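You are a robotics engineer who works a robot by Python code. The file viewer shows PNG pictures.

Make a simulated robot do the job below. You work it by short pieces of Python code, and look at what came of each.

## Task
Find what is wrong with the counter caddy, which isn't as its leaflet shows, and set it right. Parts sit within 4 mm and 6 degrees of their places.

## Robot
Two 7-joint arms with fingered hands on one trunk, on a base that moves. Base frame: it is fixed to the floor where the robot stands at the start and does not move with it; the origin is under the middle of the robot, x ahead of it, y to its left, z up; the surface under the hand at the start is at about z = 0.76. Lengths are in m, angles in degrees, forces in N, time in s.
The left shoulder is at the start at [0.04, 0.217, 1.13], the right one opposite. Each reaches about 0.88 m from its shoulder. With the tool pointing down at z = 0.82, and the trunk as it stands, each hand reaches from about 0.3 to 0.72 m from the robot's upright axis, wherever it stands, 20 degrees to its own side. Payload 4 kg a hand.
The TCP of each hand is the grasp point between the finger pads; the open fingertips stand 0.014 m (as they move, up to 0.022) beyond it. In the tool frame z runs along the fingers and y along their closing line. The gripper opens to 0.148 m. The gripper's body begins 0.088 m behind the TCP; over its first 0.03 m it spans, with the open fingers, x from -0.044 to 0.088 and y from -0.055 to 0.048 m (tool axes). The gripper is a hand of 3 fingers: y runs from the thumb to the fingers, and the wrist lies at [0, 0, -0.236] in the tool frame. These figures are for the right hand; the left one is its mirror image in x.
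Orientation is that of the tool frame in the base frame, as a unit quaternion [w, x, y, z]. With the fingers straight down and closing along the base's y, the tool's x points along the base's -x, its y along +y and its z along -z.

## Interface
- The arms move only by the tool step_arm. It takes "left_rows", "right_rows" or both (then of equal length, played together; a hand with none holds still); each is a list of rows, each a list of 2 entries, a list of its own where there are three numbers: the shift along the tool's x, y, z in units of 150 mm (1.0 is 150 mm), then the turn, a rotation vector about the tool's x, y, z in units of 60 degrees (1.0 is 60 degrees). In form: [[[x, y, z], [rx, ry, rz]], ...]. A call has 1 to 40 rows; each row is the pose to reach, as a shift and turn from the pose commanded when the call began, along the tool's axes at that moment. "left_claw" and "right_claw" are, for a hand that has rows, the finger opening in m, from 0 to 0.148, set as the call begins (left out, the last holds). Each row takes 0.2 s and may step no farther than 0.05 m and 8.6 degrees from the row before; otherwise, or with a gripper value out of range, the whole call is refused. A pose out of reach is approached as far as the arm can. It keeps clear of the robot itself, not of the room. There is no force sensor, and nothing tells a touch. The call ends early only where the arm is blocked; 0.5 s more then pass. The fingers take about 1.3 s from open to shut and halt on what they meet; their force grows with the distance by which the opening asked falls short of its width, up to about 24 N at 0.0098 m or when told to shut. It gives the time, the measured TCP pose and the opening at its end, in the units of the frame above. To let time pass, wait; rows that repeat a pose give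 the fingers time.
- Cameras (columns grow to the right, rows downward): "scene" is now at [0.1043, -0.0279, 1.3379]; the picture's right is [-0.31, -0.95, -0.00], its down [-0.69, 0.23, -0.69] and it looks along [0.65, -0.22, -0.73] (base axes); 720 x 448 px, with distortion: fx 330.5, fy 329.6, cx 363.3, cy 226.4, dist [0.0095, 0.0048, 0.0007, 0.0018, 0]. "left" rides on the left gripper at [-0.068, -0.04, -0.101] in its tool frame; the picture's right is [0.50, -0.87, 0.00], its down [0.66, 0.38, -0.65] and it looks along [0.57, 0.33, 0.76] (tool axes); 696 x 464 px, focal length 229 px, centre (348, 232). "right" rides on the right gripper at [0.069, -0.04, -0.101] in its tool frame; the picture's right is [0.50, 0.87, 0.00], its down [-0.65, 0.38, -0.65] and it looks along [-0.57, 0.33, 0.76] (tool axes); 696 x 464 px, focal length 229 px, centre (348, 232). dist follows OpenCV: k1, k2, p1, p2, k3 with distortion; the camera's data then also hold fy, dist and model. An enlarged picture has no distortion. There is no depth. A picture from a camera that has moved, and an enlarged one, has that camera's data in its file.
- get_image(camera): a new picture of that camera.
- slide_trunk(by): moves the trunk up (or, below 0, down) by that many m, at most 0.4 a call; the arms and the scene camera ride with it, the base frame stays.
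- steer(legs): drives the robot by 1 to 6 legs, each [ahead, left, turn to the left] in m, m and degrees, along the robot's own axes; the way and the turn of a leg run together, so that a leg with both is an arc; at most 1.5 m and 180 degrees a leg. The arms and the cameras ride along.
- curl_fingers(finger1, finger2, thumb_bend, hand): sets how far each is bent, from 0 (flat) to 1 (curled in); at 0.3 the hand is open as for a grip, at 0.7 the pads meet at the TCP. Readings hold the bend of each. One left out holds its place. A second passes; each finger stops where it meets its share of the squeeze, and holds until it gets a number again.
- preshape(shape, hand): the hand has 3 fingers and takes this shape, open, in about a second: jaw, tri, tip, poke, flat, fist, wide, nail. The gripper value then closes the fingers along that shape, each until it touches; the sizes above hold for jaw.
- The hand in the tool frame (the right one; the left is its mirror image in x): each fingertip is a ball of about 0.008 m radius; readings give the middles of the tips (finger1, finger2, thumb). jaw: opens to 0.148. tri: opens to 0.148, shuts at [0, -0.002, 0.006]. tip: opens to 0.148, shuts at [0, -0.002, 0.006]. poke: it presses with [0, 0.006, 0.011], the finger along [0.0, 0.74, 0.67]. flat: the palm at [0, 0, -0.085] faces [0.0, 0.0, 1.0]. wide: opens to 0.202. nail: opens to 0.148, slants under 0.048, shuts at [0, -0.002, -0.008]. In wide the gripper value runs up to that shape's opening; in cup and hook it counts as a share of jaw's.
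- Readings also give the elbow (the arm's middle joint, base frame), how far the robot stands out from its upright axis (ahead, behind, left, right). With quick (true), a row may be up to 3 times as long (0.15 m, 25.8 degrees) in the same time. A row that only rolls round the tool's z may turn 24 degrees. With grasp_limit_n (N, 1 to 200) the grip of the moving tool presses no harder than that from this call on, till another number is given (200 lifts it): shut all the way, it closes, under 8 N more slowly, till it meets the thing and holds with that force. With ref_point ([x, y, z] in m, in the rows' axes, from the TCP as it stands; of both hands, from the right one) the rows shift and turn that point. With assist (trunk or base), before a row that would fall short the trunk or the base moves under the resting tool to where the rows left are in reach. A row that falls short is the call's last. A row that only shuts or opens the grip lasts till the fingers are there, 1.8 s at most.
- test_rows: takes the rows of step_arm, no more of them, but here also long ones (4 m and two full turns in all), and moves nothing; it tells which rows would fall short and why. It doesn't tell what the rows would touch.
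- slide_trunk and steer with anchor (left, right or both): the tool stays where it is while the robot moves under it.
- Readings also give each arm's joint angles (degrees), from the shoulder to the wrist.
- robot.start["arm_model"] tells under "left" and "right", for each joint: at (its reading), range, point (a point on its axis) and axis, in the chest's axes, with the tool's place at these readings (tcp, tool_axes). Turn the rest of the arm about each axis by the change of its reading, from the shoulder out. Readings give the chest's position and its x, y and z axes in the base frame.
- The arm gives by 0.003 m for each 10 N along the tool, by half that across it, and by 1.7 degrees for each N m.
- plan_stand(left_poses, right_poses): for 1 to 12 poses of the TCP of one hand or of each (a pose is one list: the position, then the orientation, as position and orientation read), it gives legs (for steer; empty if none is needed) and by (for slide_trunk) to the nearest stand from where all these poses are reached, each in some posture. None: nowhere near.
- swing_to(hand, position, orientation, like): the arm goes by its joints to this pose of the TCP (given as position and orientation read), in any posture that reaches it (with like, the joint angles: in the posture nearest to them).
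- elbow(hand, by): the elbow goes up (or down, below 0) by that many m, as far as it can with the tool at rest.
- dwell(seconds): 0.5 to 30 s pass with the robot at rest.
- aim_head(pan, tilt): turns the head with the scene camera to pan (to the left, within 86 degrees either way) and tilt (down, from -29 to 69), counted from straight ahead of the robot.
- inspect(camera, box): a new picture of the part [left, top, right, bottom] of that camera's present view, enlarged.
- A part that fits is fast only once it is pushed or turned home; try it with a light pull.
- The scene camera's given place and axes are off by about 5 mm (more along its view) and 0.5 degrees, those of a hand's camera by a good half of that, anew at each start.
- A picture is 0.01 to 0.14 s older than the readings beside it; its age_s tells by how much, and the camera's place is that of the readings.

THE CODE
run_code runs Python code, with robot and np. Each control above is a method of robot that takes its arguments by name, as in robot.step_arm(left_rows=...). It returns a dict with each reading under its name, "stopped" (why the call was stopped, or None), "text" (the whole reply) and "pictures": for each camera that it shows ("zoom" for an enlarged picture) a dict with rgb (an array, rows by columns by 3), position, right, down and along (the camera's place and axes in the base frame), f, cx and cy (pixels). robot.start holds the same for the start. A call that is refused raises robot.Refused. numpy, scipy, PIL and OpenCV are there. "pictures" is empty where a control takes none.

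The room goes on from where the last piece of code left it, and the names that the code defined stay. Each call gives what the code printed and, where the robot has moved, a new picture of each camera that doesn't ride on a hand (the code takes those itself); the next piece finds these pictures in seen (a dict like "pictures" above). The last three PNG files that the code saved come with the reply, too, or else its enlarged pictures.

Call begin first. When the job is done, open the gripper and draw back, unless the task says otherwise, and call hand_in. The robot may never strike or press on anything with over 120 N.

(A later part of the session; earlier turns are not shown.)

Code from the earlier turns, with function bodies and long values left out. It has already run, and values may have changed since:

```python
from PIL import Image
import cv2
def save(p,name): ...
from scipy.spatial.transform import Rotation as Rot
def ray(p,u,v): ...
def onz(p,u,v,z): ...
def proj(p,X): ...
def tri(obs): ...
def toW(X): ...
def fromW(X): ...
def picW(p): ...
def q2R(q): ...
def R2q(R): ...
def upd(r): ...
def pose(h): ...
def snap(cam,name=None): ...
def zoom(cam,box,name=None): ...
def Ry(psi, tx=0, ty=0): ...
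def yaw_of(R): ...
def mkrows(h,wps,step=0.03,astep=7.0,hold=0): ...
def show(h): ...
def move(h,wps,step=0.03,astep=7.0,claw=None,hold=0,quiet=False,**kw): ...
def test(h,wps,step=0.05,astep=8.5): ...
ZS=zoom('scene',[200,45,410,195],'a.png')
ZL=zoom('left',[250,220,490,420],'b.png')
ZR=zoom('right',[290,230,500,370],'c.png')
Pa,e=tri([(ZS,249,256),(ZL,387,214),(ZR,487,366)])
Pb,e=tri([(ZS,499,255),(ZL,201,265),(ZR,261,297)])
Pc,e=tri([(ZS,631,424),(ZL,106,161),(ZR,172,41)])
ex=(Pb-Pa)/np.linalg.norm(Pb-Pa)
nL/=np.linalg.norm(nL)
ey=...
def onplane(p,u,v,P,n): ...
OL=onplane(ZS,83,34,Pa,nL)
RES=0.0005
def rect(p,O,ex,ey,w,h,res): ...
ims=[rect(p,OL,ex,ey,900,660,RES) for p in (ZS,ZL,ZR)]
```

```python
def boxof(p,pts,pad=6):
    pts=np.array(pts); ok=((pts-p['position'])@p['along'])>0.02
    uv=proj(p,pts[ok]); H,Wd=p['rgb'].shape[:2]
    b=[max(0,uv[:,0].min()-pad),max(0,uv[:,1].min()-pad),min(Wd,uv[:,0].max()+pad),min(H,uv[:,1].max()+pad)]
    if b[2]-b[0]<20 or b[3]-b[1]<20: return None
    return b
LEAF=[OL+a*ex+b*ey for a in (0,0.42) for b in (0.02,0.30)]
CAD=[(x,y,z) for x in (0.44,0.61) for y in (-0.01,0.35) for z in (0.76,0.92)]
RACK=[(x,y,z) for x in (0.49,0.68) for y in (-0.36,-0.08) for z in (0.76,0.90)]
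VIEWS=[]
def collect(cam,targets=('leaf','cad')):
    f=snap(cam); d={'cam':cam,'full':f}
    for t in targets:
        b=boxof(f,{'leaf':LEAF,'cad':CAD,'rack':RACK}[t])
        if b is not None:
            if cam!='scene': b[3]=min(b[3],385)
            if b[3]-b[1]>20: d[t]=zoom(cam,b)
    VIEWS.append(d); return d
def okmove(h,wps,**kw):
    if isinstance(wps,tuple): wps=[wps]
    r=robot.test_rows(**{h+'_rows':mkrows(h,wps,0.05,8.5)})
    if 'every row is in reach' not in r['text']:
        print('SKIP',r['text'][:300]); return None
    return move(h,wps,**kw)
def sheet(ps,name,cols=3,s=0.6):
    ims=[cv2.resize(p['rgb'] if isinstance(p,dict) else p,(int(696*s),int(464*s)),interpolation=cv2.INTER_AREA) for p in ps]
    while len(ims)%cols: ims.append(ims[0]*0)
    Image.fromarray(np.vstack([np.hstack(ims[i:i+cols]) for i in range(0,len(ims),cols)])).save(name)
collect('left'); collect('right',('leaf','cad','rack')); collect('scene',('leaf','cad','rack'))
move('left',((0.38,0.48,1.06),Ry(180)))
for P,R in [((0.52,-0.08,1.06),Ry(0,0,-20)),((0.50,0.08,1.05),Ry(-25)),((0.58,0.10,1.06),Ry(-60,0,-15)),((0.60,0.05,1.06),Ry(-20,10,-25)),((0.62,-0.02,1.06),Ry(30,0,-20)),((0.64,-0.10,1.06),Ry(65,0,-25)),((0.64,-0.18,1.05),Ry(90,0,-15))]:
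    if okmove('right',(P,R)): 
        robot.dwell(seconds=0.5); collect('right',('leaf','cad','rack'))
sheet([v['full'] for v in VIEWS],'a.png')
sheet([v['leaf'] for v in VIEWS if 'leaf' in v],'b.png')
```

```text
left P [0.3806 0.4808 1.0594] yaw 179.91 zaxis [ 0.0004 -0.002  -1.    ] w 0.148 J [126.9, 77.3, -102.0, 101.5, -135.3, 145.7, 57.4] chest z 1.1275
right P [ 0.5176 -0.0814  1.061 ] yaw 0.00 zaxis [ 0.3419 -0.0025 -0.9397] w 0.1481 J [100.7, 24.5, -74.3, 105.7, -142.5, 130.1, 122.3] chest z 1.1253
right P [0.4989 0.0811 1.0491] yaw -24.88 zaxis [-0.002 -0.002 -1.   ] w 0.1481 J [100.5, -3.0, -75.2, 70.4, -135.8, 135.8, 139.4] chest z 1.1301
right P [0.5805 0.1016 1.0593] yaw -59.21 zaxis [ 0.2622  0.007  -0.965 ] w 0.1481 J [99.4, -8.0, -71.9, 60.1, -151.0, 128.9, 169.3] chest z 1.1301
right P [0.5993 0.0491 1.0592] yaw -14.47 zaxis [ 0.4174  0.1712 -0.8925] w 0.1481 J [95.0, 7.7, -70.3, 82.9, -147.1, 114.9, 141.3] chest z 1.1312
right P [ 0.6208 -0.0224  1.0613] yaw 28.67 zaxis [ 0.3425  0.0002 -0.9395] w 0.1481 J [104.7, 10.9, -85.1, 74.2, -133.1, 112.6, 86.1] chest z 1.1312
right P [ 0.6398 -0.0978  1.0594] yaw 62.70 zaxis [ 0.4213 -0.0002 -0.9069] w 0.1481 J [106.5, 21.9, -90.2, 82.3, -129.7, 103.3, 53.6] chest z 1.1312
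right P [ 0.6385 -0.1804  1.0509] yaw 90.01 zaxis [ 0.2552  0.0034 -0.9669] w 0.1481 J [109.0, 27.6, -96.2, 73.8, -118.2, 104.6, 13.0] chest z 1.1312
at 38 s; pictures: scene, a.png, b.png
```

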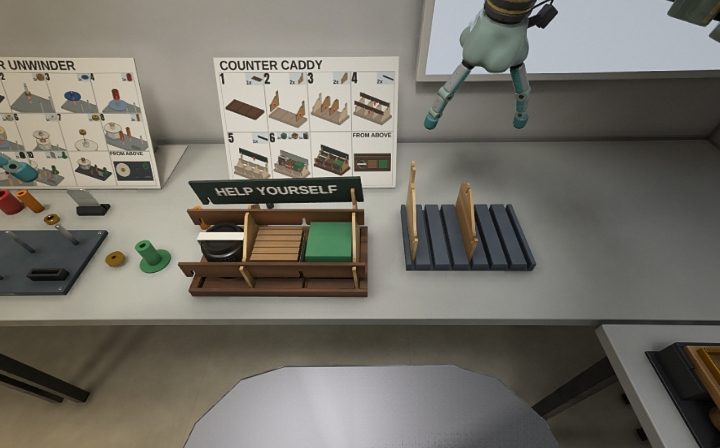

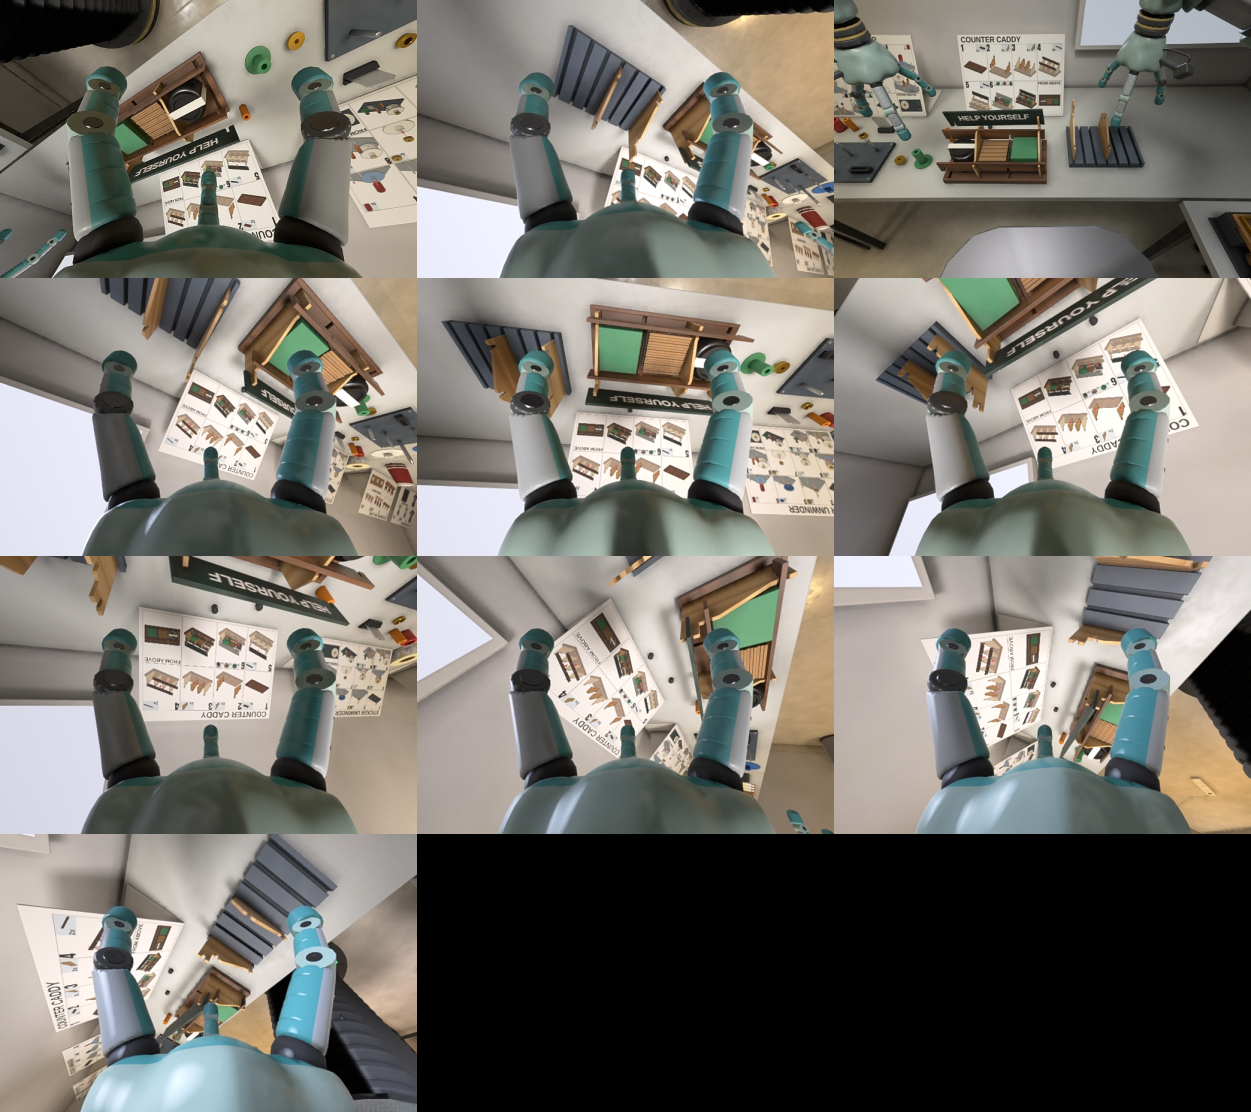

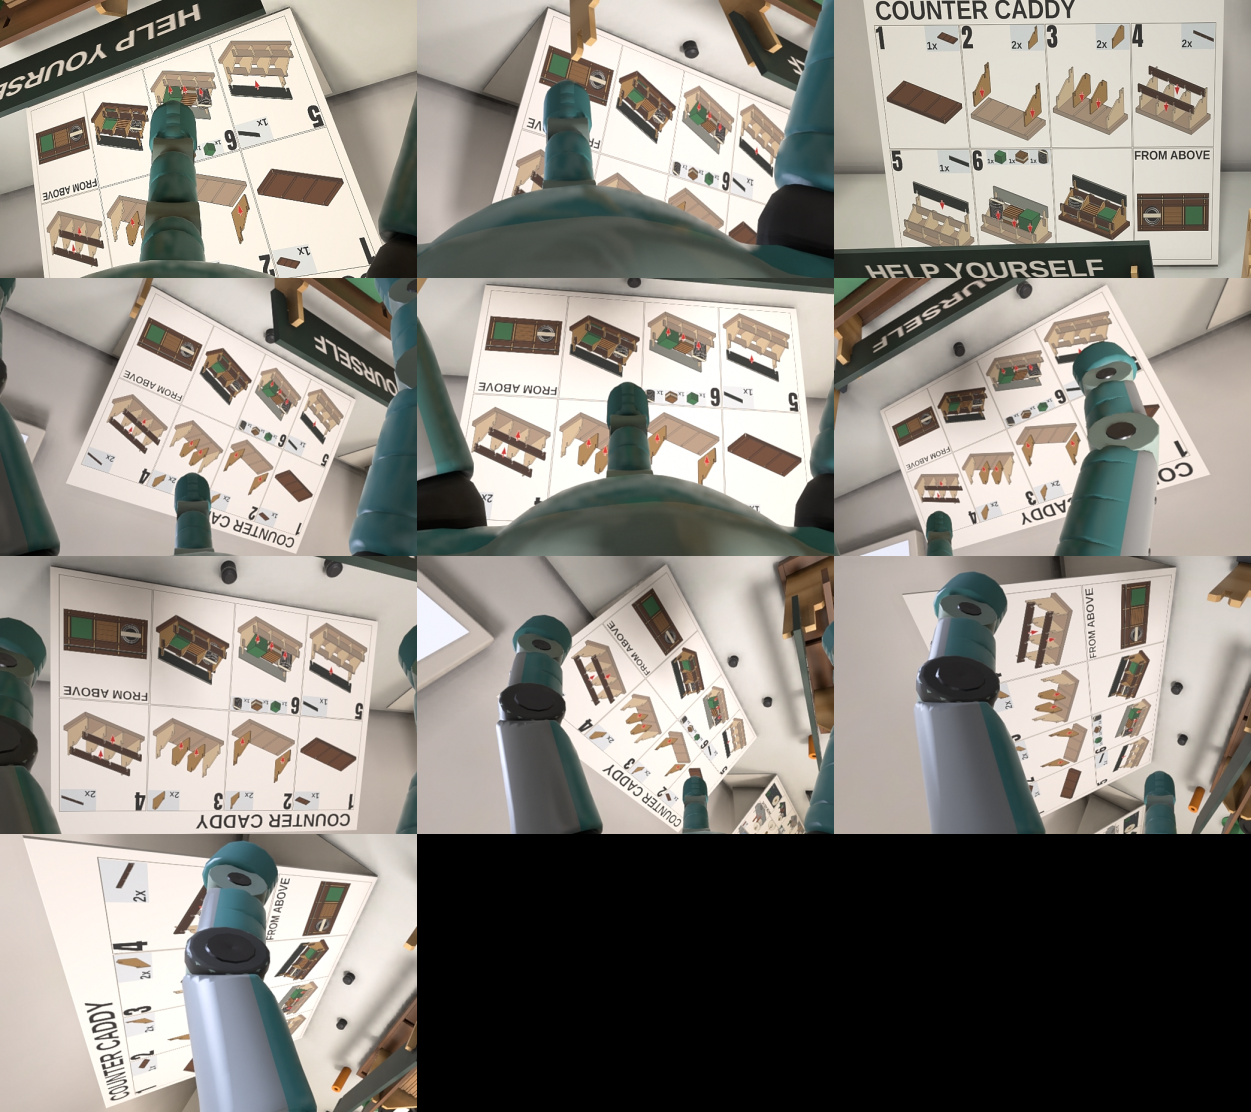

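```python
move('right',((0.45,-0.35,1.05),Ry(20)))
for P,R in [((0.52,0.33,1.06),Ry(180,0,-20)),((0.48,0.20,1.05),Ry(205)),((0.58,0.14,1.06),Ry(240,0,-15)),((0.60,0.20,1.06),Ry(200,-10,-25)),((0.62,0.28,1.06),Ry(150,0,-20)),((0.62,0.34,1.06),Ry(115,0,-25)),((0.60,0.42,1.05),Ry(90,0,-15))]:
    if okmove('left',(P,R)): 
        robot.dwell(seconds=0.5); collect('left',('leaf','cad'))
sheet([v['full'] for v in VIEWS[10:]],'a.png')
sheet([v['leaf'] for v in VIEWS[10:] if 'leaf' in v],'b.png')
move('left',((0.42,0.46,1.05),Ry(150)))
d=collect('scene',('leaf','cad','rack'))
```

```text
right P [ 0.4524 -0.3507  1.0489] yaw 20.11 zaxis [ 0.0052 -0.0023 -1.    ] w 0.1481 J [115.2, 59.9, -95.8, 102.9, -120.2, 128.4, 68.3] chest z 1.1298
left P [0.5193 0.3292 1.0609] yaw -179.91 zaxis [ 0.3423  0.0056 -0.9396] w 0.148 J [106.4, 59.3, -82.9, 107.1, -129.5, 115.8, 99.0] chest z 1.1294
left P [0.4812 0.203  1.049 ] yaw -155.31 zaxis [-0.0037 -0.0016 -1.    ] w 0.148 J [103.9, 40.3, -81.1, 100.7, -124.9, 133.0, 128.9] chest z 1.1294
left P [0.5804 0.1385 1.0615] yaw -120.44 zaxis [ 0.2626 -0.001  -0.9649] w 0.148 J [99.6, 28.1, -74.9, 89.5, -141.0, 127.8, 164.9] chest z 1.1304
left P [0.6014 0.2003 1.0582] yaw -165.47 zaxis [ 0.4166 -0.1711 -0.8928] w 0.148 J [95.3, 42.1, -71.3, 96.5, -132.3, 107.7, 126.8] chest z 1.1306
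left P [0.6192 0.2804 1.0618] yaw 151.50 zaxis [ 0.3396  0.0011 -0.9406] w 0.148 J [106.3, 43.1, -87.8, 84.6, -127.4, 108.5, 66.6] chest z 1.1306
left P [0.6191 0.3404 1.0601] yaw 117.16 zaxis [ 0.4239 -0.0043 -0.9057] w 0.148 J [107.7, 51.3, -91.1, 87.4, -124.7, 99.2, 30.9] chest z 1.1306
left P [0.5995 0.4204 1.0486] yaw 89.99 zaxis [ 0.2559 -0.0067 -0.9667] w 0.148 J [112.3, 52.9, -99.8, 73.3, -117.8, 105.6, -13.6] chest z 1.1306
left P [0.4197 0.459  1.0515] yaw 150.19 zaxis [ 0.0024  0.0059 -1.    ] w 0.148 J [122.9, 71.4, -103.1, 97.7, -128.1, 135.2, 36.3] chest z 1.1304
at 61 s; pictures: scene, a.png, b.png
```

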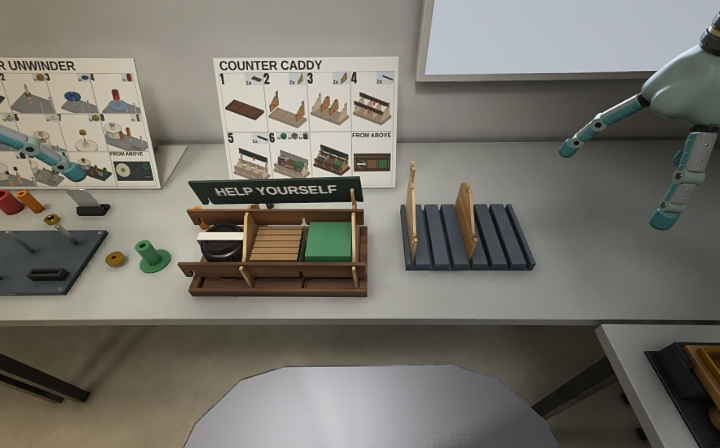

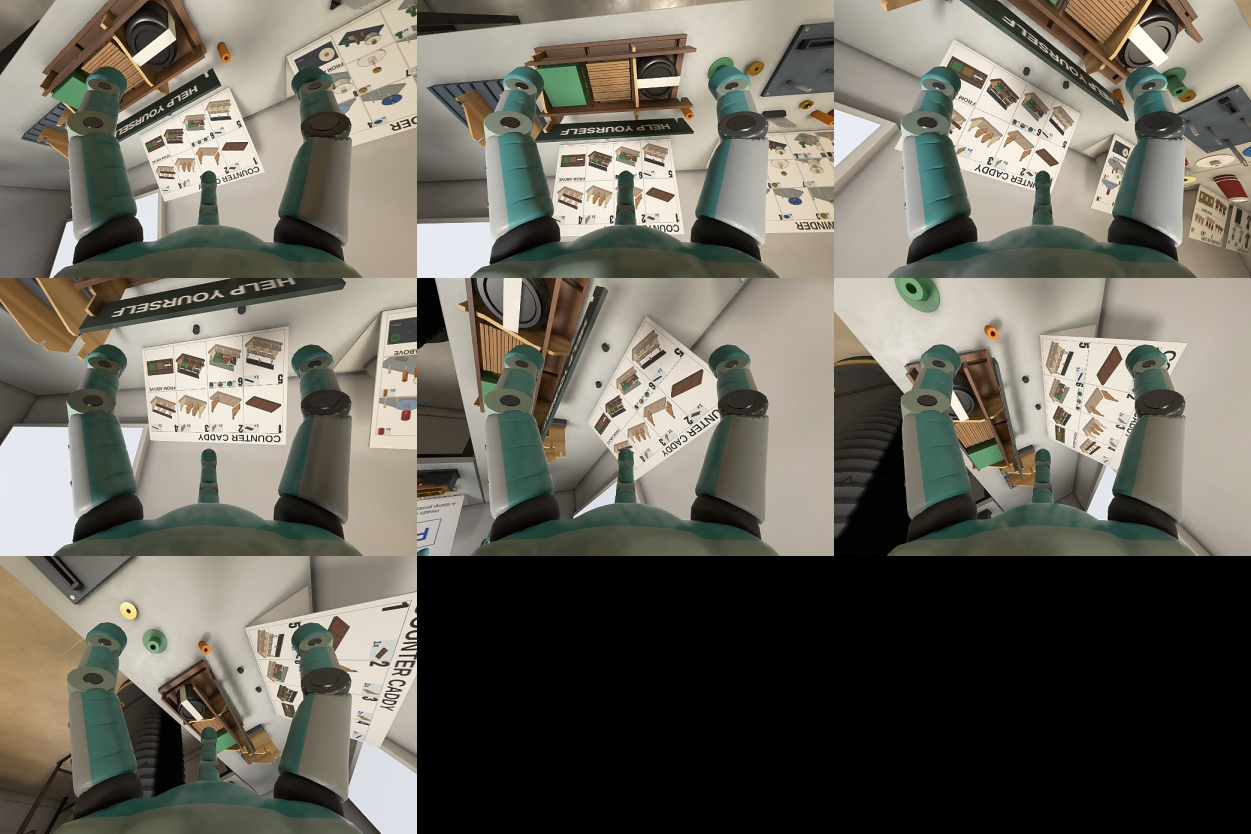

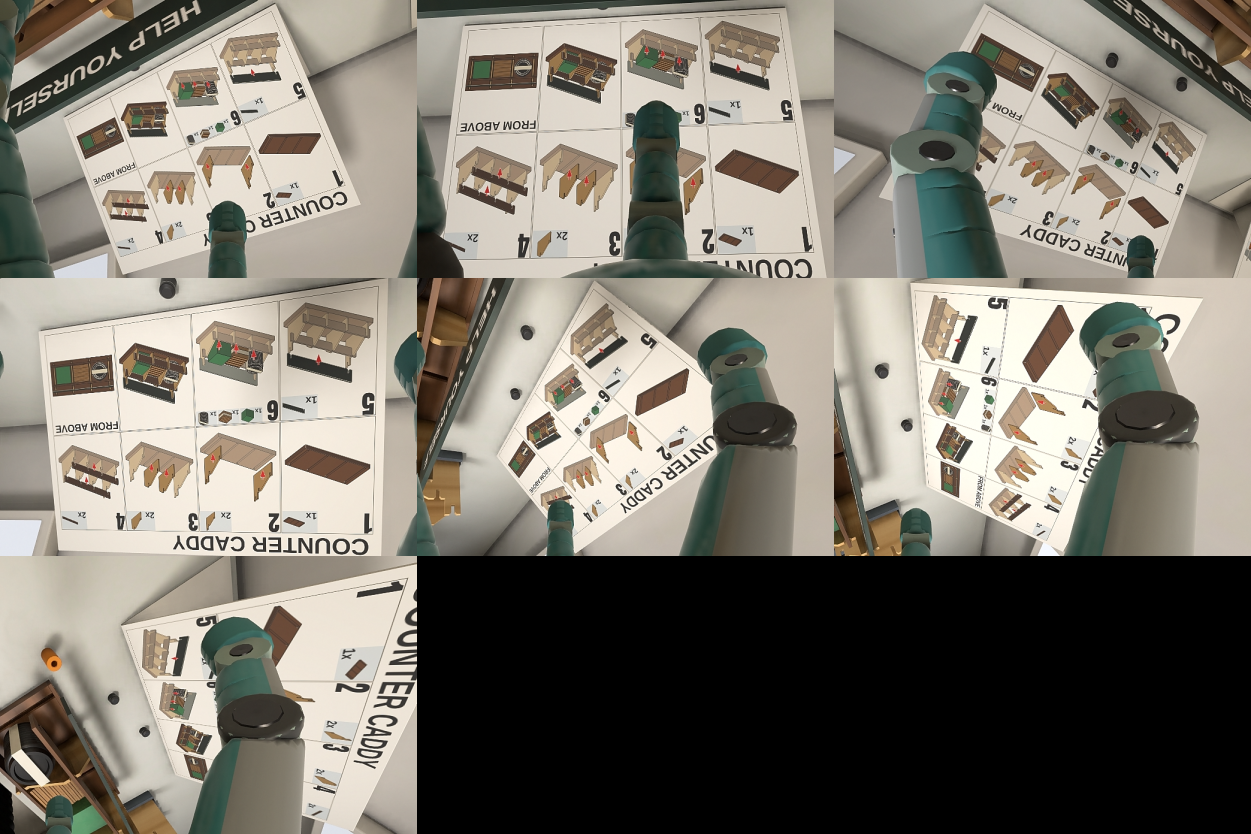

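```python
from scipy.optimize import least_squares
Wd,Hd=900,660
def gray(im): return cv2.GaussianBlur(cv2.cvtColor(im,cv2.COLOR_RGB2GRAY).astype(np.float32),(0,0),1.5)
refp=VIEWS[13]['leaf']; ref=gray(rect(refp,OL,ex,ey,Wd,Hd,RES))
mask=np.zeros((Hd,Wd),np.uint8); mask[40:590,40:800]=255
pts=cv2.goodFeaturesToTrack(ref,150,0.03,22,mask=mask,blockSize=9).reshape(-1,2).round().astype(int)
print(len(pts))
def match(p):
    im=gray(rect(p,OL,ex,ey,Wd,Hd,RES)); out=[]
    pad=60; im=cv2.copyMakeBorder(im,pad,pad,pad,pad,cv2.BORDER_CONSTANT)
    for i,(x,y) in enumerate(pts):
        h=20; s=35
        T=ref[y-h:y+h+1,x-h:x+h+1]; I=im[y+pad-h-s:y+pad+h+s+1,x+pad-h-s:x+pad+h+s+1]
        c=cv2.matchTemplate(I,T,cv2.TM_CCOEFF_NORMED); _,m,_,(a,b)=cv2.minMaxLoc(c)
        if m>0.9 and 0<a<2*s and 0<b<2*s:
            da=0.5*(c[b,a-1]-c[b,a+1])/(c[b,a-1]-2*c[b,a]+c[b,a+1]); db=0.5*(c[b-1,a]-c[b+1,a])/(c[b-1,a]-2*c[b,a]+c[b+1,a])
            out.append((i,x+a-s+da,y+b-s+db))
    out=np.array(out)
    if len(out)<8: return None
    H,inl=cv2.findHomography(pts[out[:,0].astype(int)].astype(float),out[:,1:],cv2.RANSAC,1.0)
    out=out[inl.ravel()>0]
    uv=proj(p,OL+out[:,1:2]*RES*ex+out[:,2:3]*RES*ey)
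    return out[:,0].astype(int),uv
OBS=[]
for k,v in enumerate(VIEWS):
    m=match(v['leaf']); print(k,v['cam'],None if m is None else len(m[0]),end='; ')
    if m is not None: OBS.append((k,v['leaf'],m[0],m[1]))
def corr(p,c):
    q=dict(p); A=np.stack([p['right'],p['down'],p['along']],1)
    U,_,Vt=np.linalg.svd(A); A=U@Vt
    q['position']=p['position']+A@c[:3]; B=A@Rot.from_rotvec(c[3:6]).as_matrix()
    q['right'],q['down'],q['along']=B.T
    return q
CI={'left':0,'right':1,'scene':2}
def resid(x,pervw=True,ret=False):
    cams=x[:18].reshape(3,6); Hh=np.append(x[18:26],1).reshape(3,3)+np.diag([1,1,0]); pl=x[26:29]
    vw=x[29:].reshape(-1,6)
    a=np.c_[(pts-[420,320])*RES,np.ones(len(pts))]@Hh.T; a=a[:,:2]/a[:,2:]
    X=OL+(a[:,:1]+420*RES)*ex+(a[:,1:]+320*RES)*ey+(pl[0]+a[:,:1]*pl[1]+a[:,1:]*pl[2])*nL
    r=[];rr=[]
    for j,(k,p,idx,uv) in enumerate(OBS):
        q=corr(corr(p,cams[CI[p['cam']]]),vw[j]); e=(proj(q,X[idx])-uv); r.append(e.ravel()/0.5); rr.append(np.sqrt((e**2).mean()))
    if ret: return rr,X
    r.append((vw/[0.0005,0.0005,0.0005,0.001,0.001,0.001]).ravel())
    r.append((cams/[0.004,0.004,0.004,0.008,0.008,0.008]).ravel())
    return np.concatenate(r)
sol=least_squares(resid,np.zeros(29+6*len(OBS)),x_scale=1e-3,loss='soft_l1')
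rr,XL=resid(sol.x,ret=True)
print(); print(np.round(rr,2)); CAL=sol.x[:18].reshape(3,6)
print(CAL[:,:3]*1000,np.degrees(CAL[:,3:]))
cov=np.linalg.inv(sol.jac.T@sol.jac); sd=np.sqrt(np.diag(cov))[:18].reshape(3,6); print('sd',sd[:,:3]*1000,np.degrees(sd[:,3:]))
vw=sol.x[29:].reshape(-1,6); print(np.c_[vw[:,:3]*1000,np.degrees(vw[:,3:])].round(2))
```

```text
150
0 left 94; 1 right 61; 2 scene 143; 3 right 138; 4 right 97; 5 right 115; 6 right 149; 7 right 142; 8 right 110; 9 right 78; 10 left 136; 11 left 114; 12 left 122; 13 left 150; 14 left 135; 15 left 127; 16 left 80; 17 scene 142; 
[0.11 0.16 0.13 0.14 0.16 0.14 0.17 0.13 0.15 0.15 0.09 0.11 0.08 0.03
 0.07 0.1  0.13 0.13]
[[ 0.961   1.3061  1.4916]
 [-2.2472  1.882  -8.0351]
 [-1.8049  1.1852  6.4749]] [[-0.1675 -0.2056 -0.219 ]
 [ 0.1029 -0.085   0.1053]
 [-0.2447 -0.3085  0.6197]]
sd [[0.4077 0.7144 0.873 ]
 [0.4391 0.7304 0.8808]
 [1.3294 1.322  1.3324]] [[0.0421 0.0539 0.0597]
 [0.044  0.054  0.0606]
 [0.0947 0.0927 0.0778]]
[[-0.04 -1.56  0.23  0.07  0.   -0.01]
 [-0.27 -0.03  0.51  0.06 -0.03 -0.03]
 [-0.03 -0.02  0.11 -0.   -0.    0.  ]
 [-0.29  0.18 -0.18 -0.02 -0.04  0.03]
 [ 0.04  0.09 -0.13 -0.02  0.02  0.03]
 [ 0.59 -0.51 -0.15  0.05  0.01 -0.01]
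 [ 0.01 -0.51 -0.31  0.   -0.04  0.03]
 [-0.33  1.62  0.2  -0.02 -0.02 -0.01]
 [-0.04 -0.03 -0.17  0.03  0.05 -0.11]
 [ 0.48  0.06  0.31 -0.09  0.04  0.02]
 [-0.2   0.26  0.29 -0.05  0.05 -0.02]
 [-0.25  0.08  0.31 -0.01 -0.03 -0.01]
 [ 0.15 -0.25 -0.58  0.01  0.    0.05]
 [-0.03  0.39 -0.08 -0.04 -0.06 -0.01]
 [ 0.52  0.27 -1.28 -0.02  0.07  0.02]
 [ 0.06  0.18  0.52  0.03  0.02 -0.1 ]
 [-0.07 -0.38 -0.15  0.01 -0.05  0.04]
 [ 0.01  0.03 -0.06 -0.   -0.    0.01]]
at 61 s; pictures: none, as the robot has not moved
```

```python
def corrf(p,c):
    q=corr(p,c)
    if len(c)>6:
        q['f']=p['f']*(1+c[6])
        if 'fy' in p: q['fy']=p['fy']*(1+c[6])
    return q
def resid2(x,ret=False):
    cams=x[:21].reshape(3,7); Hh=np.append(x[21:29],1).reshape(3,3)+np.diag([1,1,0]); pl=x[29:32]
    vw=x[32:].reshape(-1,6)
    a=np.c_[(pts-[420,320])*RES,np.ones(len(pts))]@Hh.T; a=a[:,:2]/a[:,2:]
    X=OL+(a[:,:1]+420*RES)*ex+(a[:,1:]+320*RES)*ey+(pl[0]+a[:,:1]*pl[1]+a[:,1:]*pl[2])*nL
    r=[];rr=[]
    for j,(k,p,idx,uv) in enumerate(OBS):
        q=corr(corrf(p,cams[CI[p['cam']]]),vw[j]); e=(proj(q,X[idx])-uv); r.append(e.ravel()/0.25); rr.append(np.sqrt((e**2).mean()))
    if ret: return rr,X
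    r.append((vw/[0.0005,0.0005,0.0005,0.001,0.001,0.001]).ravel())
    r.append((cams/[0.004,0.004,0.004,0.008,0.008,0.008,0.01]).ravel())
    return np.concatenate(r)
sol2=least_squares(resid2,np.zeros(32+6*len(OBS)),x_scale=1e-3)
rr,XL=resid2(sol2.x,ret=True)
print(np.round(rr,2)); CAL2=sol2.x[:21].reshape(3,7)
print(CAL2[:,:3]*1000,np.degrees(CAL2[:,3:6]),CAL2[:,6])
cov=np.linalg.inv(sol2.jac.T@sol2.jac); sd=np.sqrt(np.diag(cov))[:21].reshape(3,7); print('sd',sd[:,:3]*1000,np.degrees(sd[:,3:6]),sd[:,6])
vw=sol2.x[32:].reshape(-1,6); print(np.c_[vw[:,:3]*1000,np.degrees(vw[:,3:])].round(2))
for v in VIEWS:
    p=v['full']
    if 'tool' in p:
        P,R=p['tool']; print(v['cam'],R.T@(p['position']-P),R.T@p['along'])
```

```text
[0.11 0.15 0.13 0.14 0.16 0.14 0.17 0.13 0.15 0.15 0.09 0.11 0.08 0.04
 0.07 0.1  0.13 0.13]
[[ 1.0844  0.9921  1.305 ]
 [-2.1044  1.9133 -7.7649]
 [-1.2593  0.118   2.5062]] [[-0.1828 -0.2223 -0.1824]
 [ 0.1033 -0.112   0.1347]
 [-0.314  -0.3461  0.6444]] [0.0012 0.0002 0.0057]
sd [[0.3198 0.5613 0.6908]
 [0.3262 0.5732 0.7056]
 [0.8756 0.9479 1.797 ]] [[0.0292 0.0403 0.0469]
 [0.0294 0.0403 0.0469]
 [0.0687 0.0659 0.064 ]] [0.0006 0.0007 0.002 ]
[[ 0.05 -1.23  0.34  0.07 -0.   -0.01]
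 [-0.43  0.05  0.72  0.07 -0.   -0.03]
 [-0.03 -0.02  0.12 -0.   -0.    0.  ]
 [-0.2   0.06 -0.3  -0.02 -0.05  0.04]
 [-0.07  0.08 -0.1  -0.02  0.03  0.04]
 [ 0.7  -0.58 -0.2   0.05 -0.01 -0.01]
 [ 0.01 -0.81 -0.44 -0.02 -0.06  0.02]
 [-0.45  1.4   0.14 -0.02 -0.01 -0.  ]
 [-0.1  -0.11 -0.26  0.05  0.06 -0.1 ]
 [ 0.52 -0.06  0.32 -0.1   0.03  0.04]
 [-0.45  0.33  0.28 -0.07  0.07 -0.03]
 [-0.32  0.28  0.44 -0.01 -0.03 -0.01]
 [ 0.01 -0.21 -0.56  0.   -0.01  0.05]
 [-0.01  0.46 -0.01 -0.04 -0.09 -0.01]
 [ 0.49  0.47 -1.17 -0.02  0.07  0.03]
 [ 0.08  0.46  0.63  0.05  0.03 -0.1 ]
 [ 0.16 -0.55  0.08  0.   -0.04  0.07]
 [ 0.01  0.02 -0.08 -0.   -0.    0.01]]
left [-0.0689 -0.0397 -0.1025] [0.5664 0.326  0.7569]
right [ 0.0712 -0.039  -0.1009] [-0.5669  0.3284  0.7557]
right [ 0.0691 -0.0387 -0.1013] [-0.5649  0.3293  0.7566]
right [ 0.07   -0.0391 -0.101 ] [-0.5674  0.3293  0.7548]
right [ 0.0675 -0.0413 -0.1027] [-0.565   0.3277  0.7573]
right [ 0.0683 -0.039  -0.1032] [-0.5654  0.3289  0.7564]
right [ 0.0694 -0.0384 -0.1014] [-0.5669  0.3271  0.756 ]
right [ 0.0688 -0.0382 -0.103 ] [-0.5668  0.3267  0.7563]
right [ 0.0681 -0.0395 -0.1011] [-0.5663  0.3248  0.7575]
left [-0.0682 -0.041  -0.1019] [0.5647 0.3286 0.7571]
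left [-0.0696 -0.0408 -0.1013] [0.5678 0.3253 0.7561]
left [-0.0681 -0.0398 -0.1011] [0.5661 0.3274 0.7565]
left [-0.07   -0.0399 -0.1032] [0.5668 0.3252 0.7571]
left [-0.0699 -0.0382 -0.1009] [0.5665 0.3281 0.756 ]
left [-0.0705 -0.0391 -0.1016] [0.5674 0.3262 0.7561]
left [-0.0692 -0.0388 -0.1023] [0.5644 0.3248 0.7589]
at 61 s; pictures: none, as the robot has not moved
```

```python
VW={k:vw[j] for j,(k,_,_,_) in enumerate(OBS)}
def cal(p): return corrf(p,CAL2[CI[p['cam']]])
CV=[]
for k,v in enumerate(VIEWS):
    CV.append({t:corr(cal(p),VW[k]) for t,p in v.items() if t!='cam'})
save(CV[4]['cad'],'a.png'); save(CV[11]['cad'],'b.png'); save(CV[0]['cad'],'c.png')
```

```text
at 61 s; pictures: a.png, b.png, c.png
```

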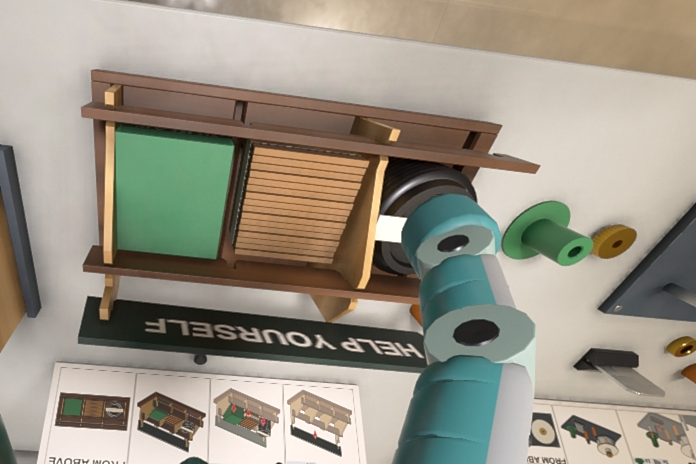

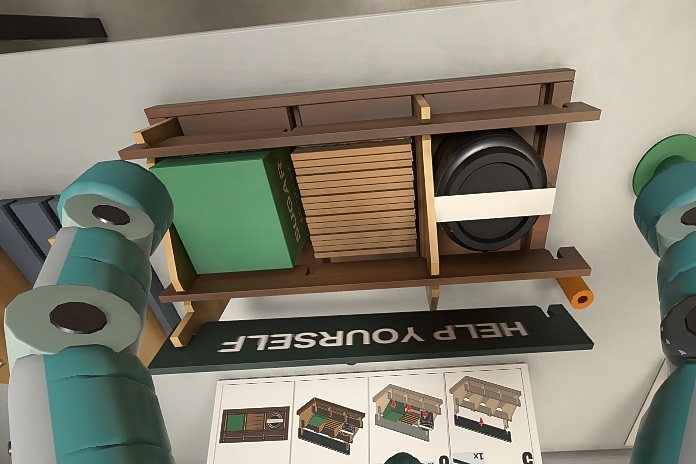

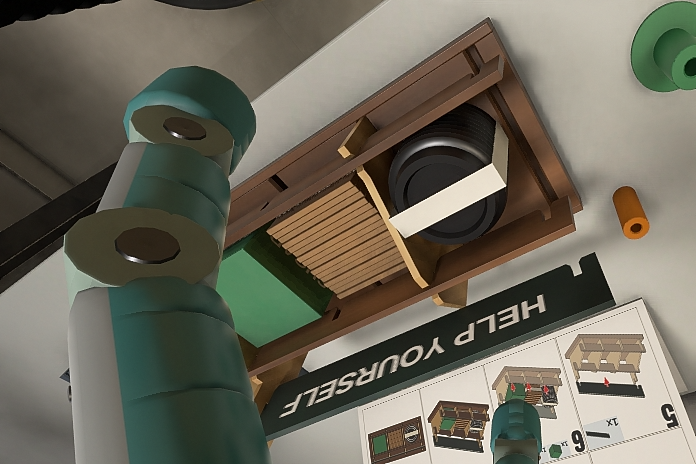

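```python
A=CV[4]['cad'];B=CV[11]['cad'];C=CV[0]['cad']
def T(n,obs):
    X,e=tri(obs); print(n,X,np.round(np.array(e)*1000,1)); return X
T('base FL',[(A,502,126),(B,575,69),(C,489,18)])
T('base FR',[(A,91,70),(B,145,108)])
T('frail L',[(A,540,167),(B,601,109),(C,503,56)])
T('frail R',[(A,82,107),(B,118,152)])
T('rrail R',[(A,83,265),(B,159,296)])
T('rrail L',[(B,591,270),(C,576,225)])
T('sign R',[(A,79,338),(B,148,368)])
T('sign L',[(B,593,343),(C,615,300)])
T('green FR',[(A,116,125),(B,150,167)])
T('green BL',[(A,219,260),(B,293,268)])
T('div front top',[(A,399,130),(B,430,108),(C,344,147)])
T('end front top',[(A,116,92),(B,141,131)])
T('end top',[(A,110,315),(B,180,339)])
save(CV[17]['cad'],'a.png'); save(CV[1]['rack'],'b.png'); save(CV[9]['rack'],'c.png')
```

```text
base FL [0.4374 0.3395 0.7804] [1.  0.8 0.8]
base FR [ 0.4318 -0.0022  0.7793] [0.2 0.2]
frail L [0.4548 0.343  0.8376] [2.6 2.1 3.2]
frail R [0.4495 0.0035 0.8463] [0.3 0.3]
rrail R [0.5449 0.0032 0.8841] [0.2 0.2]
rrail L [0.5529 0.3399 0.8829] [0.4 0.4]
sign R [0.5716 0.0101 0.9419] [0.6 0.6]
sign L [0.602  0.3427 0.9103] [0.7 0.7]
green FR [0.4576 0.0278 0.857 ] [1.5 1.5]
green BL [0.5402 0.109  0.864 ] [0.2 0.2]
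div front top [0.4436 0.2244 0.8448] [0.6 0.6 0.4]
end front top [0.439  0.0267 0.8463] [0.1 0.1]
end top [0.5636 0.0286 0.9206] [1.2 1.2]
at 61 s; pictures: a.png, b.png, c.png
```

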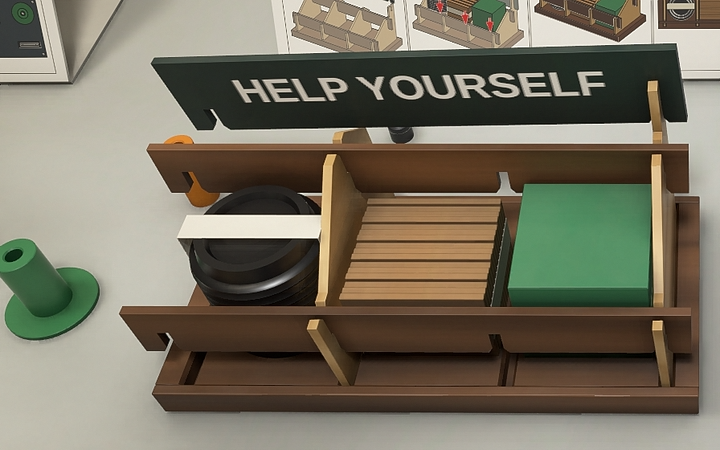

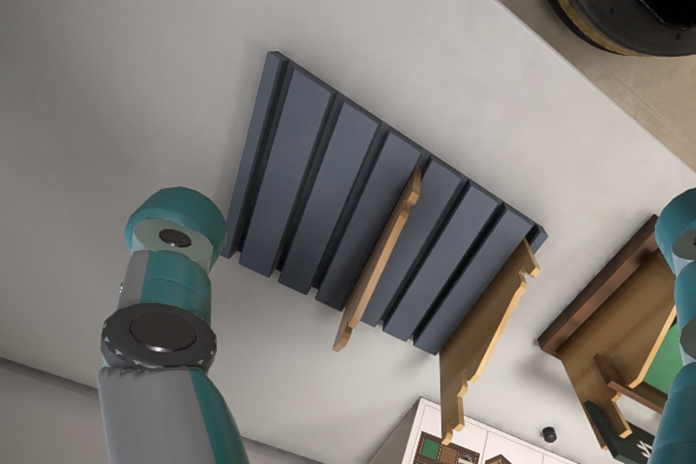

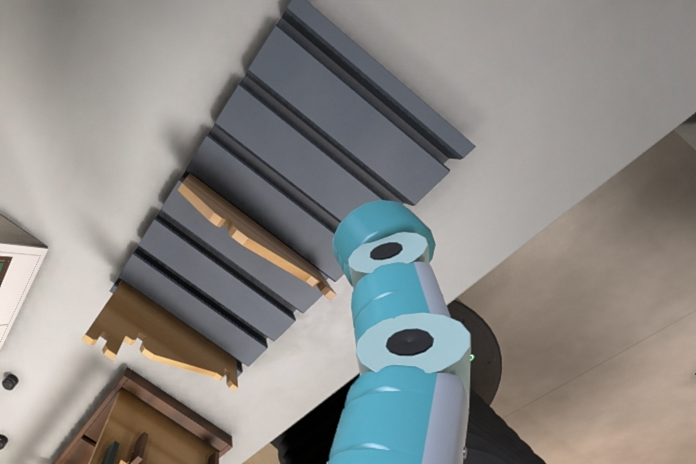

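```python
from PIL import ImageDraw
D=CV[1]['rack'];E=CV[9]['rack'];F=CV[17]['rack']
T('rack FR top',[(D,268,52),(E,476,146)])
T('div back top',[(D,336,349),(E,182,186)])
T('end back top',[(D,445,442),(E,86,340)])
def gridim(p,O,ea,eb,ar,br,res=0.00025,step=0.01,la=1,lb=1):
    # image x = ea from ar[0] to ar[1]; image y = eb from br[0] to br[1] (either order)
    O=np.array(O,float);ea=np.array(ea,float);eb=np.array(eb,float)
    sa=np.sign(ar[1]-ar[0]);sb=np.sign(br[1]-br[0])
    w=int(abs(ar[1]-ar[0])/res);h=int(abs(br[1]-br[0])/res)
    im=Image.fromarray(rect(p,O+ea*ar[0]+eb*br[0],ea*sa,eb*sb,w,h,res)); d=ImageDraw.Draw(im,'RGBA')
    for a in np.arange(np.ceil(min(ar)/step)*step,max(ar),step):
        x=(a-ar[0])*sa/res; d.line([x,0,x,h],fill=(0,255,255,60)); d.text((x+1,1),'%d'%round(a*1000),fill=(255,0,0,255))
    for b in np.arange(np.ceil(min(br)/step)*step,max(br),step):
        y=(b-br[0])*sb/res; d.line([0,y,w,y],fill=(0,255,255,60)); d.text((1,y+1),'%d'%round(b*1000),fill=(255,0,0,255))
    return im
def top(p,z,yr,xr,**k): return gridim(p,(0,0,z),(0,1,0),(1,0,0),yr,xr,**k)
def side(p,y,xr,zr,**k): return gridim(p,(0,y,0),(1,0,0),(0,0,1),xr,zr,**k)
def front(p,x,yr,zr,**k): return gridim(p,(x,0,0),(0,1,0),(0,0,1),yr,zr,**k)
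top(D,0.785,(-0.06,-0.36),(0.67,0.46),res=0.0003).save('a.png')
top(E,0.785,(-0.06,-0.36),(0.67,0.46),res=0.0003).save('b.png')
top(F,0.785,(-0.06,-0.36),(0.67,0.46),res=0.0003).save('c.png')
```

```text
rack FR top [ 0.4906 -0.3382  0.7828] [0.6 0.6]
div back top [ 0.6559 -0.212   0.8513] [0.8 0.8]
end back top [ 0.655  -0.0978  0.914 ] [0.5 0.5]
at 61 s; pictures: a.png, b.png, c.png
```

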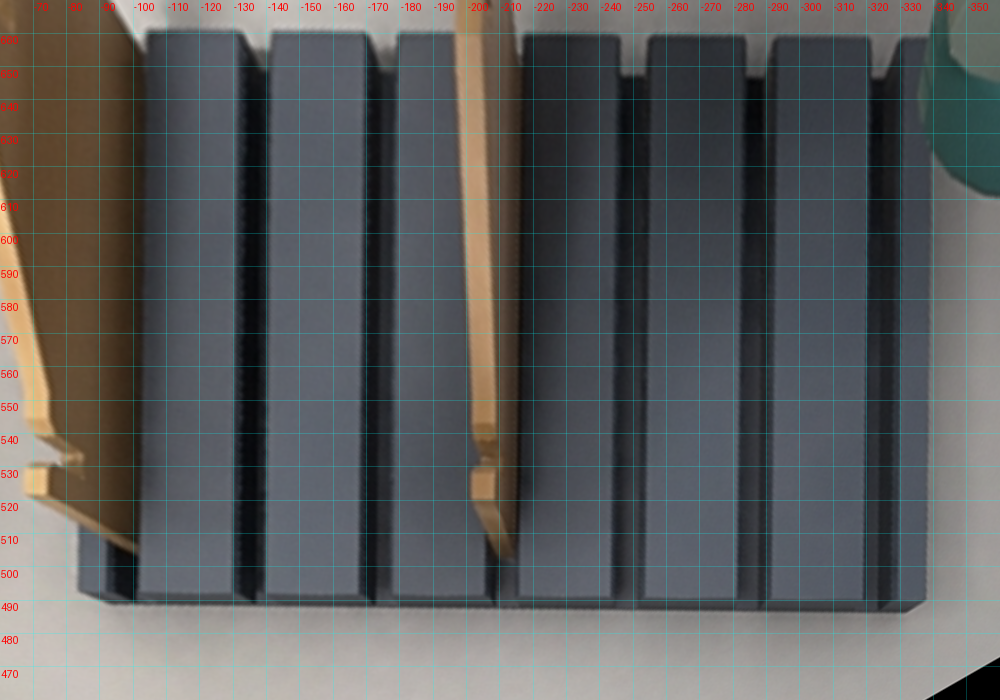

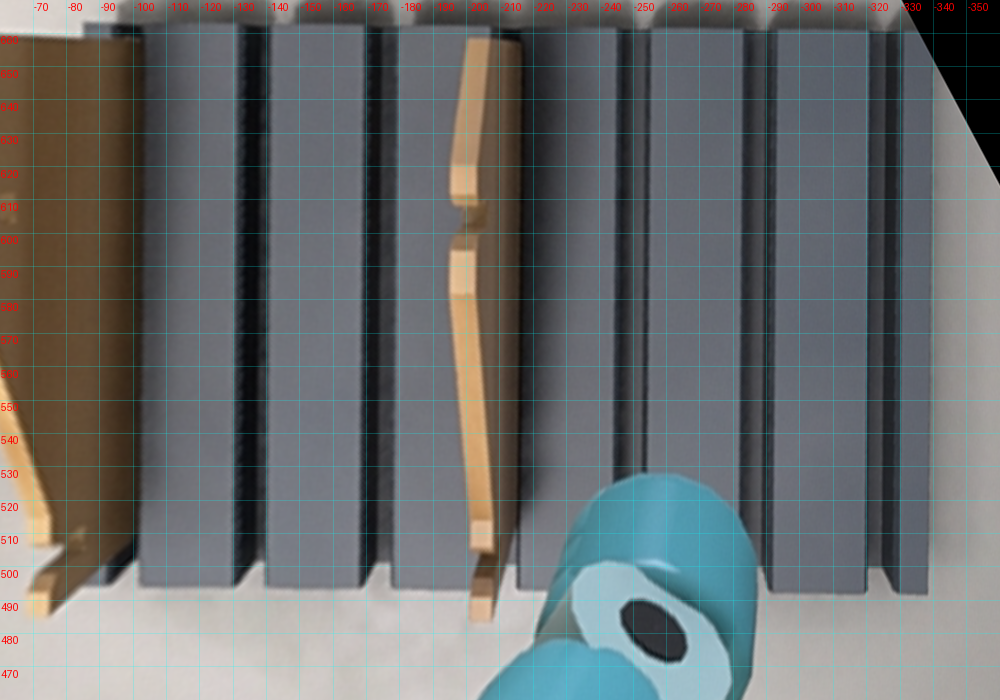

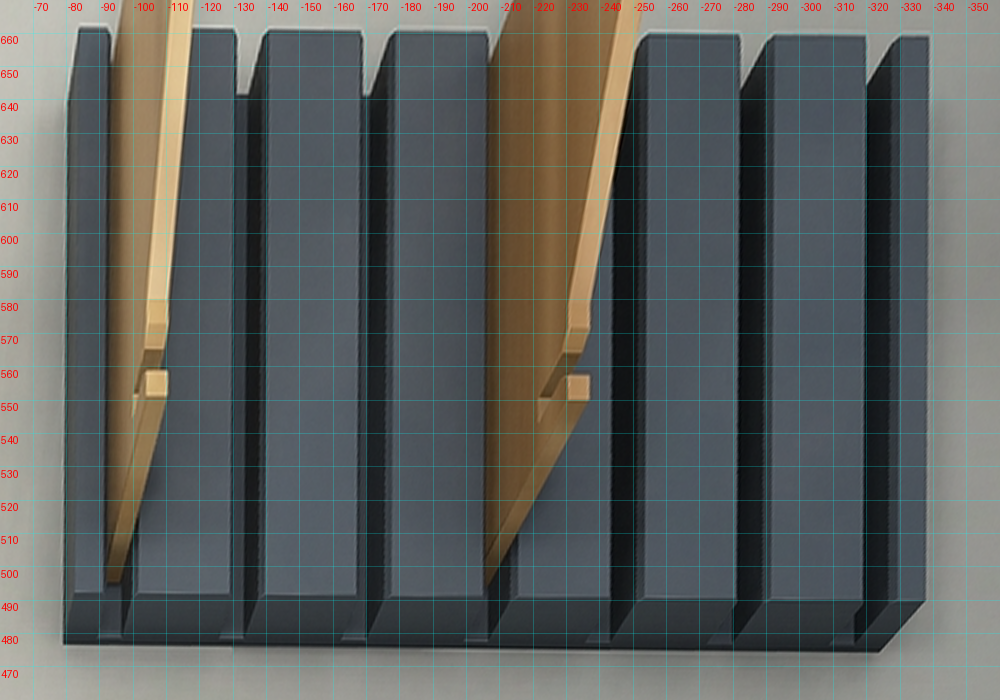

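```python
EST={}
def csnap(cam,box=None,name=None,pts=None):
    f=snap(cam)
    if pts is not None: box=boxof(cal(f),pts)
    p=f if box is None else zoom(cam,box)
    if name: save(p,name)
    return cal(p)
okmove('right',((0.60,-0.32,0.99),Ry(60,15,0)))
G=csnap('right',pts=[(x,y,z) for x in (0.49,0.67) for y in (-0.22,-0.09) for z in (0.77,0.92)],name='a.png')
side(G,-0.101,(0.48,0.68),(0.94,0.75)).save('b.png')
side(G,-0.2145,(0.48,0.68),(0.94,0.75)).save('c.png')
```

```text
right P [ 0.5977 -0.3187  0.9899] yaw 60.76 zaxis [-0.0012  0.2545 -0.9671] w 0.1481 J [101.2, 43.1, -94.1, 63.4, -106.7, 111.4, 15.1] chest z 1.1301
at 62 s; pictures: scene, a.png, b.png, c.png
```

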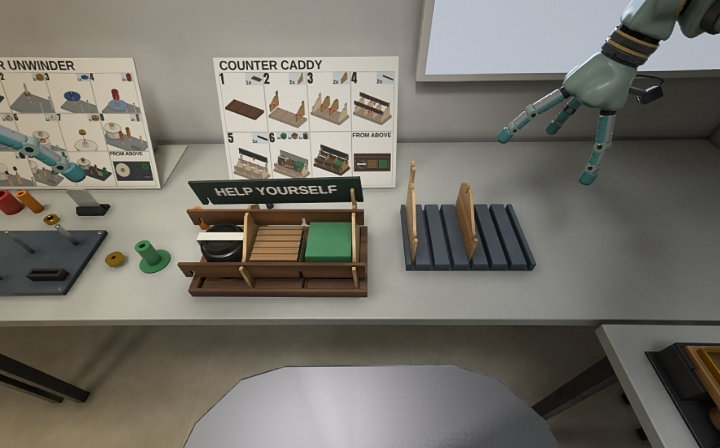

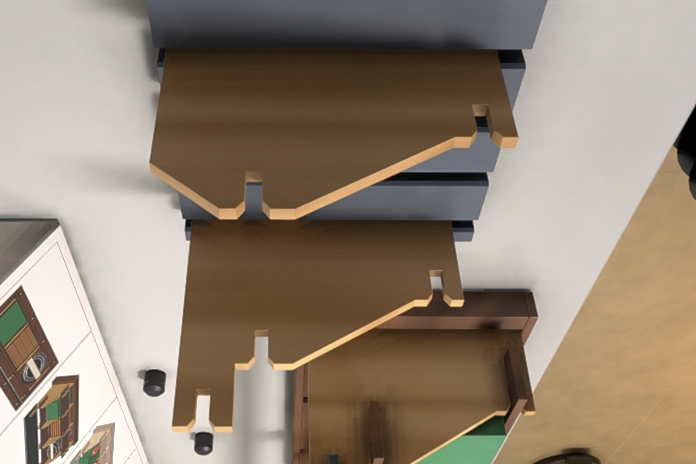

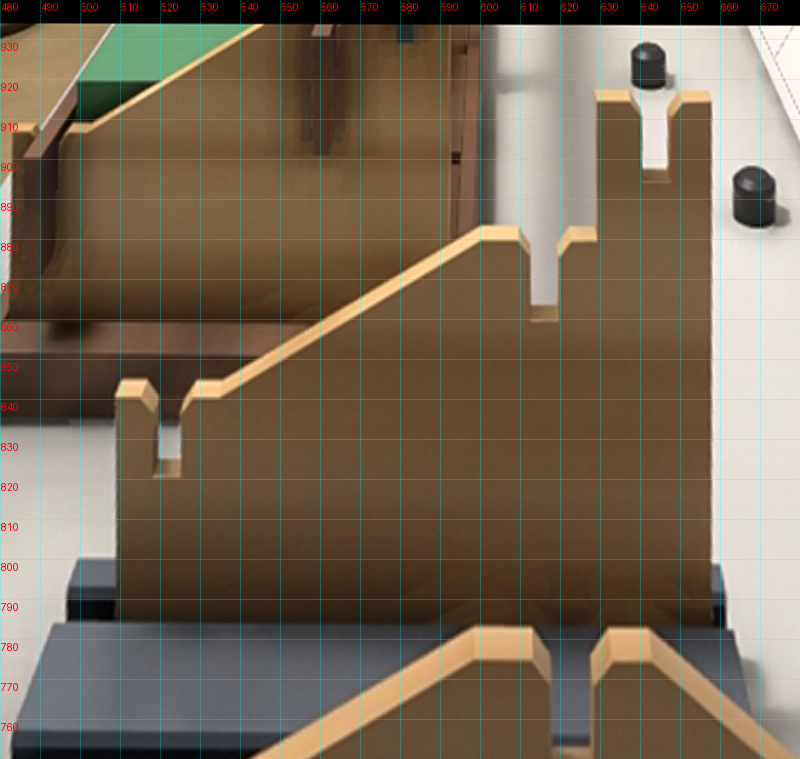

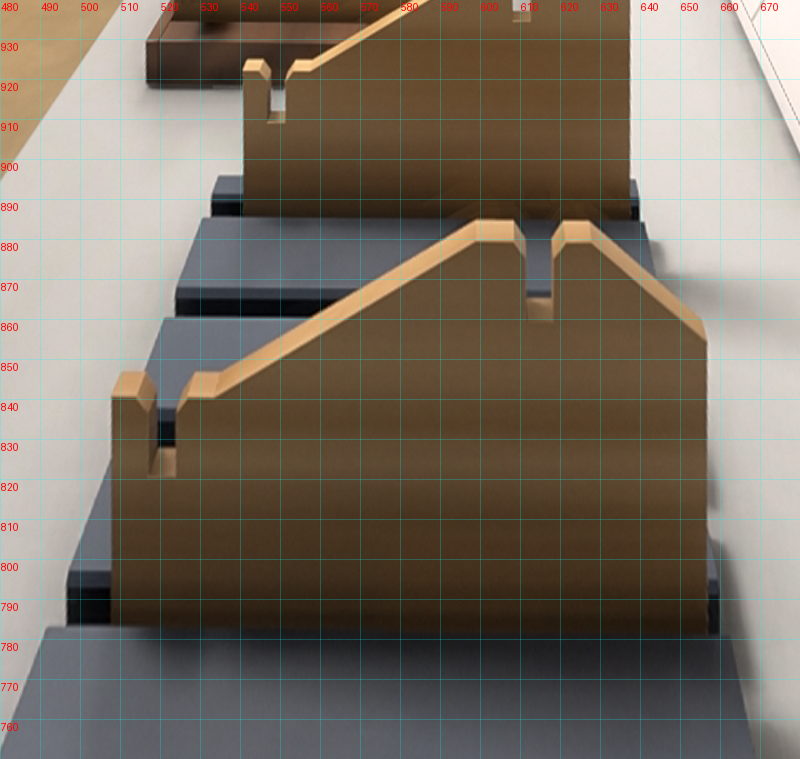

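```python
top(B,0.8455,(0.36,-0.02),(0.49,0.42),res=0.0003).save('t1.png')
top(A,0.8455,(0.36,-0.02),(0.49,0.42),res=0.0003).save('t2.png')
top(CV[17]['cad'],0.8455,(0.36,-0.02),(0.49,0.42),res=0.0003).save('t3.png')
def vst(names,out): 
    Image.fromarray(np.vstack([np.array(Image.open(n) if isinstance(n,str) else n) for n in names])).save(out)
vst(['t1.png','t2.png','t3.png'],'a.png')
vst([top(p,0.8845,(0.36,-0.02),(0.59,0.52),res=0.0003) for p in (B,A,CV[17]['cad'])],'b.png')
vst([top(p,0.780,(0.36,-0.02),(0.61,0.42),res=0.0003) for p in (C,A)],'c.png')
```

```text
at 62 s; pictures: a.png, b.png, c.png
```

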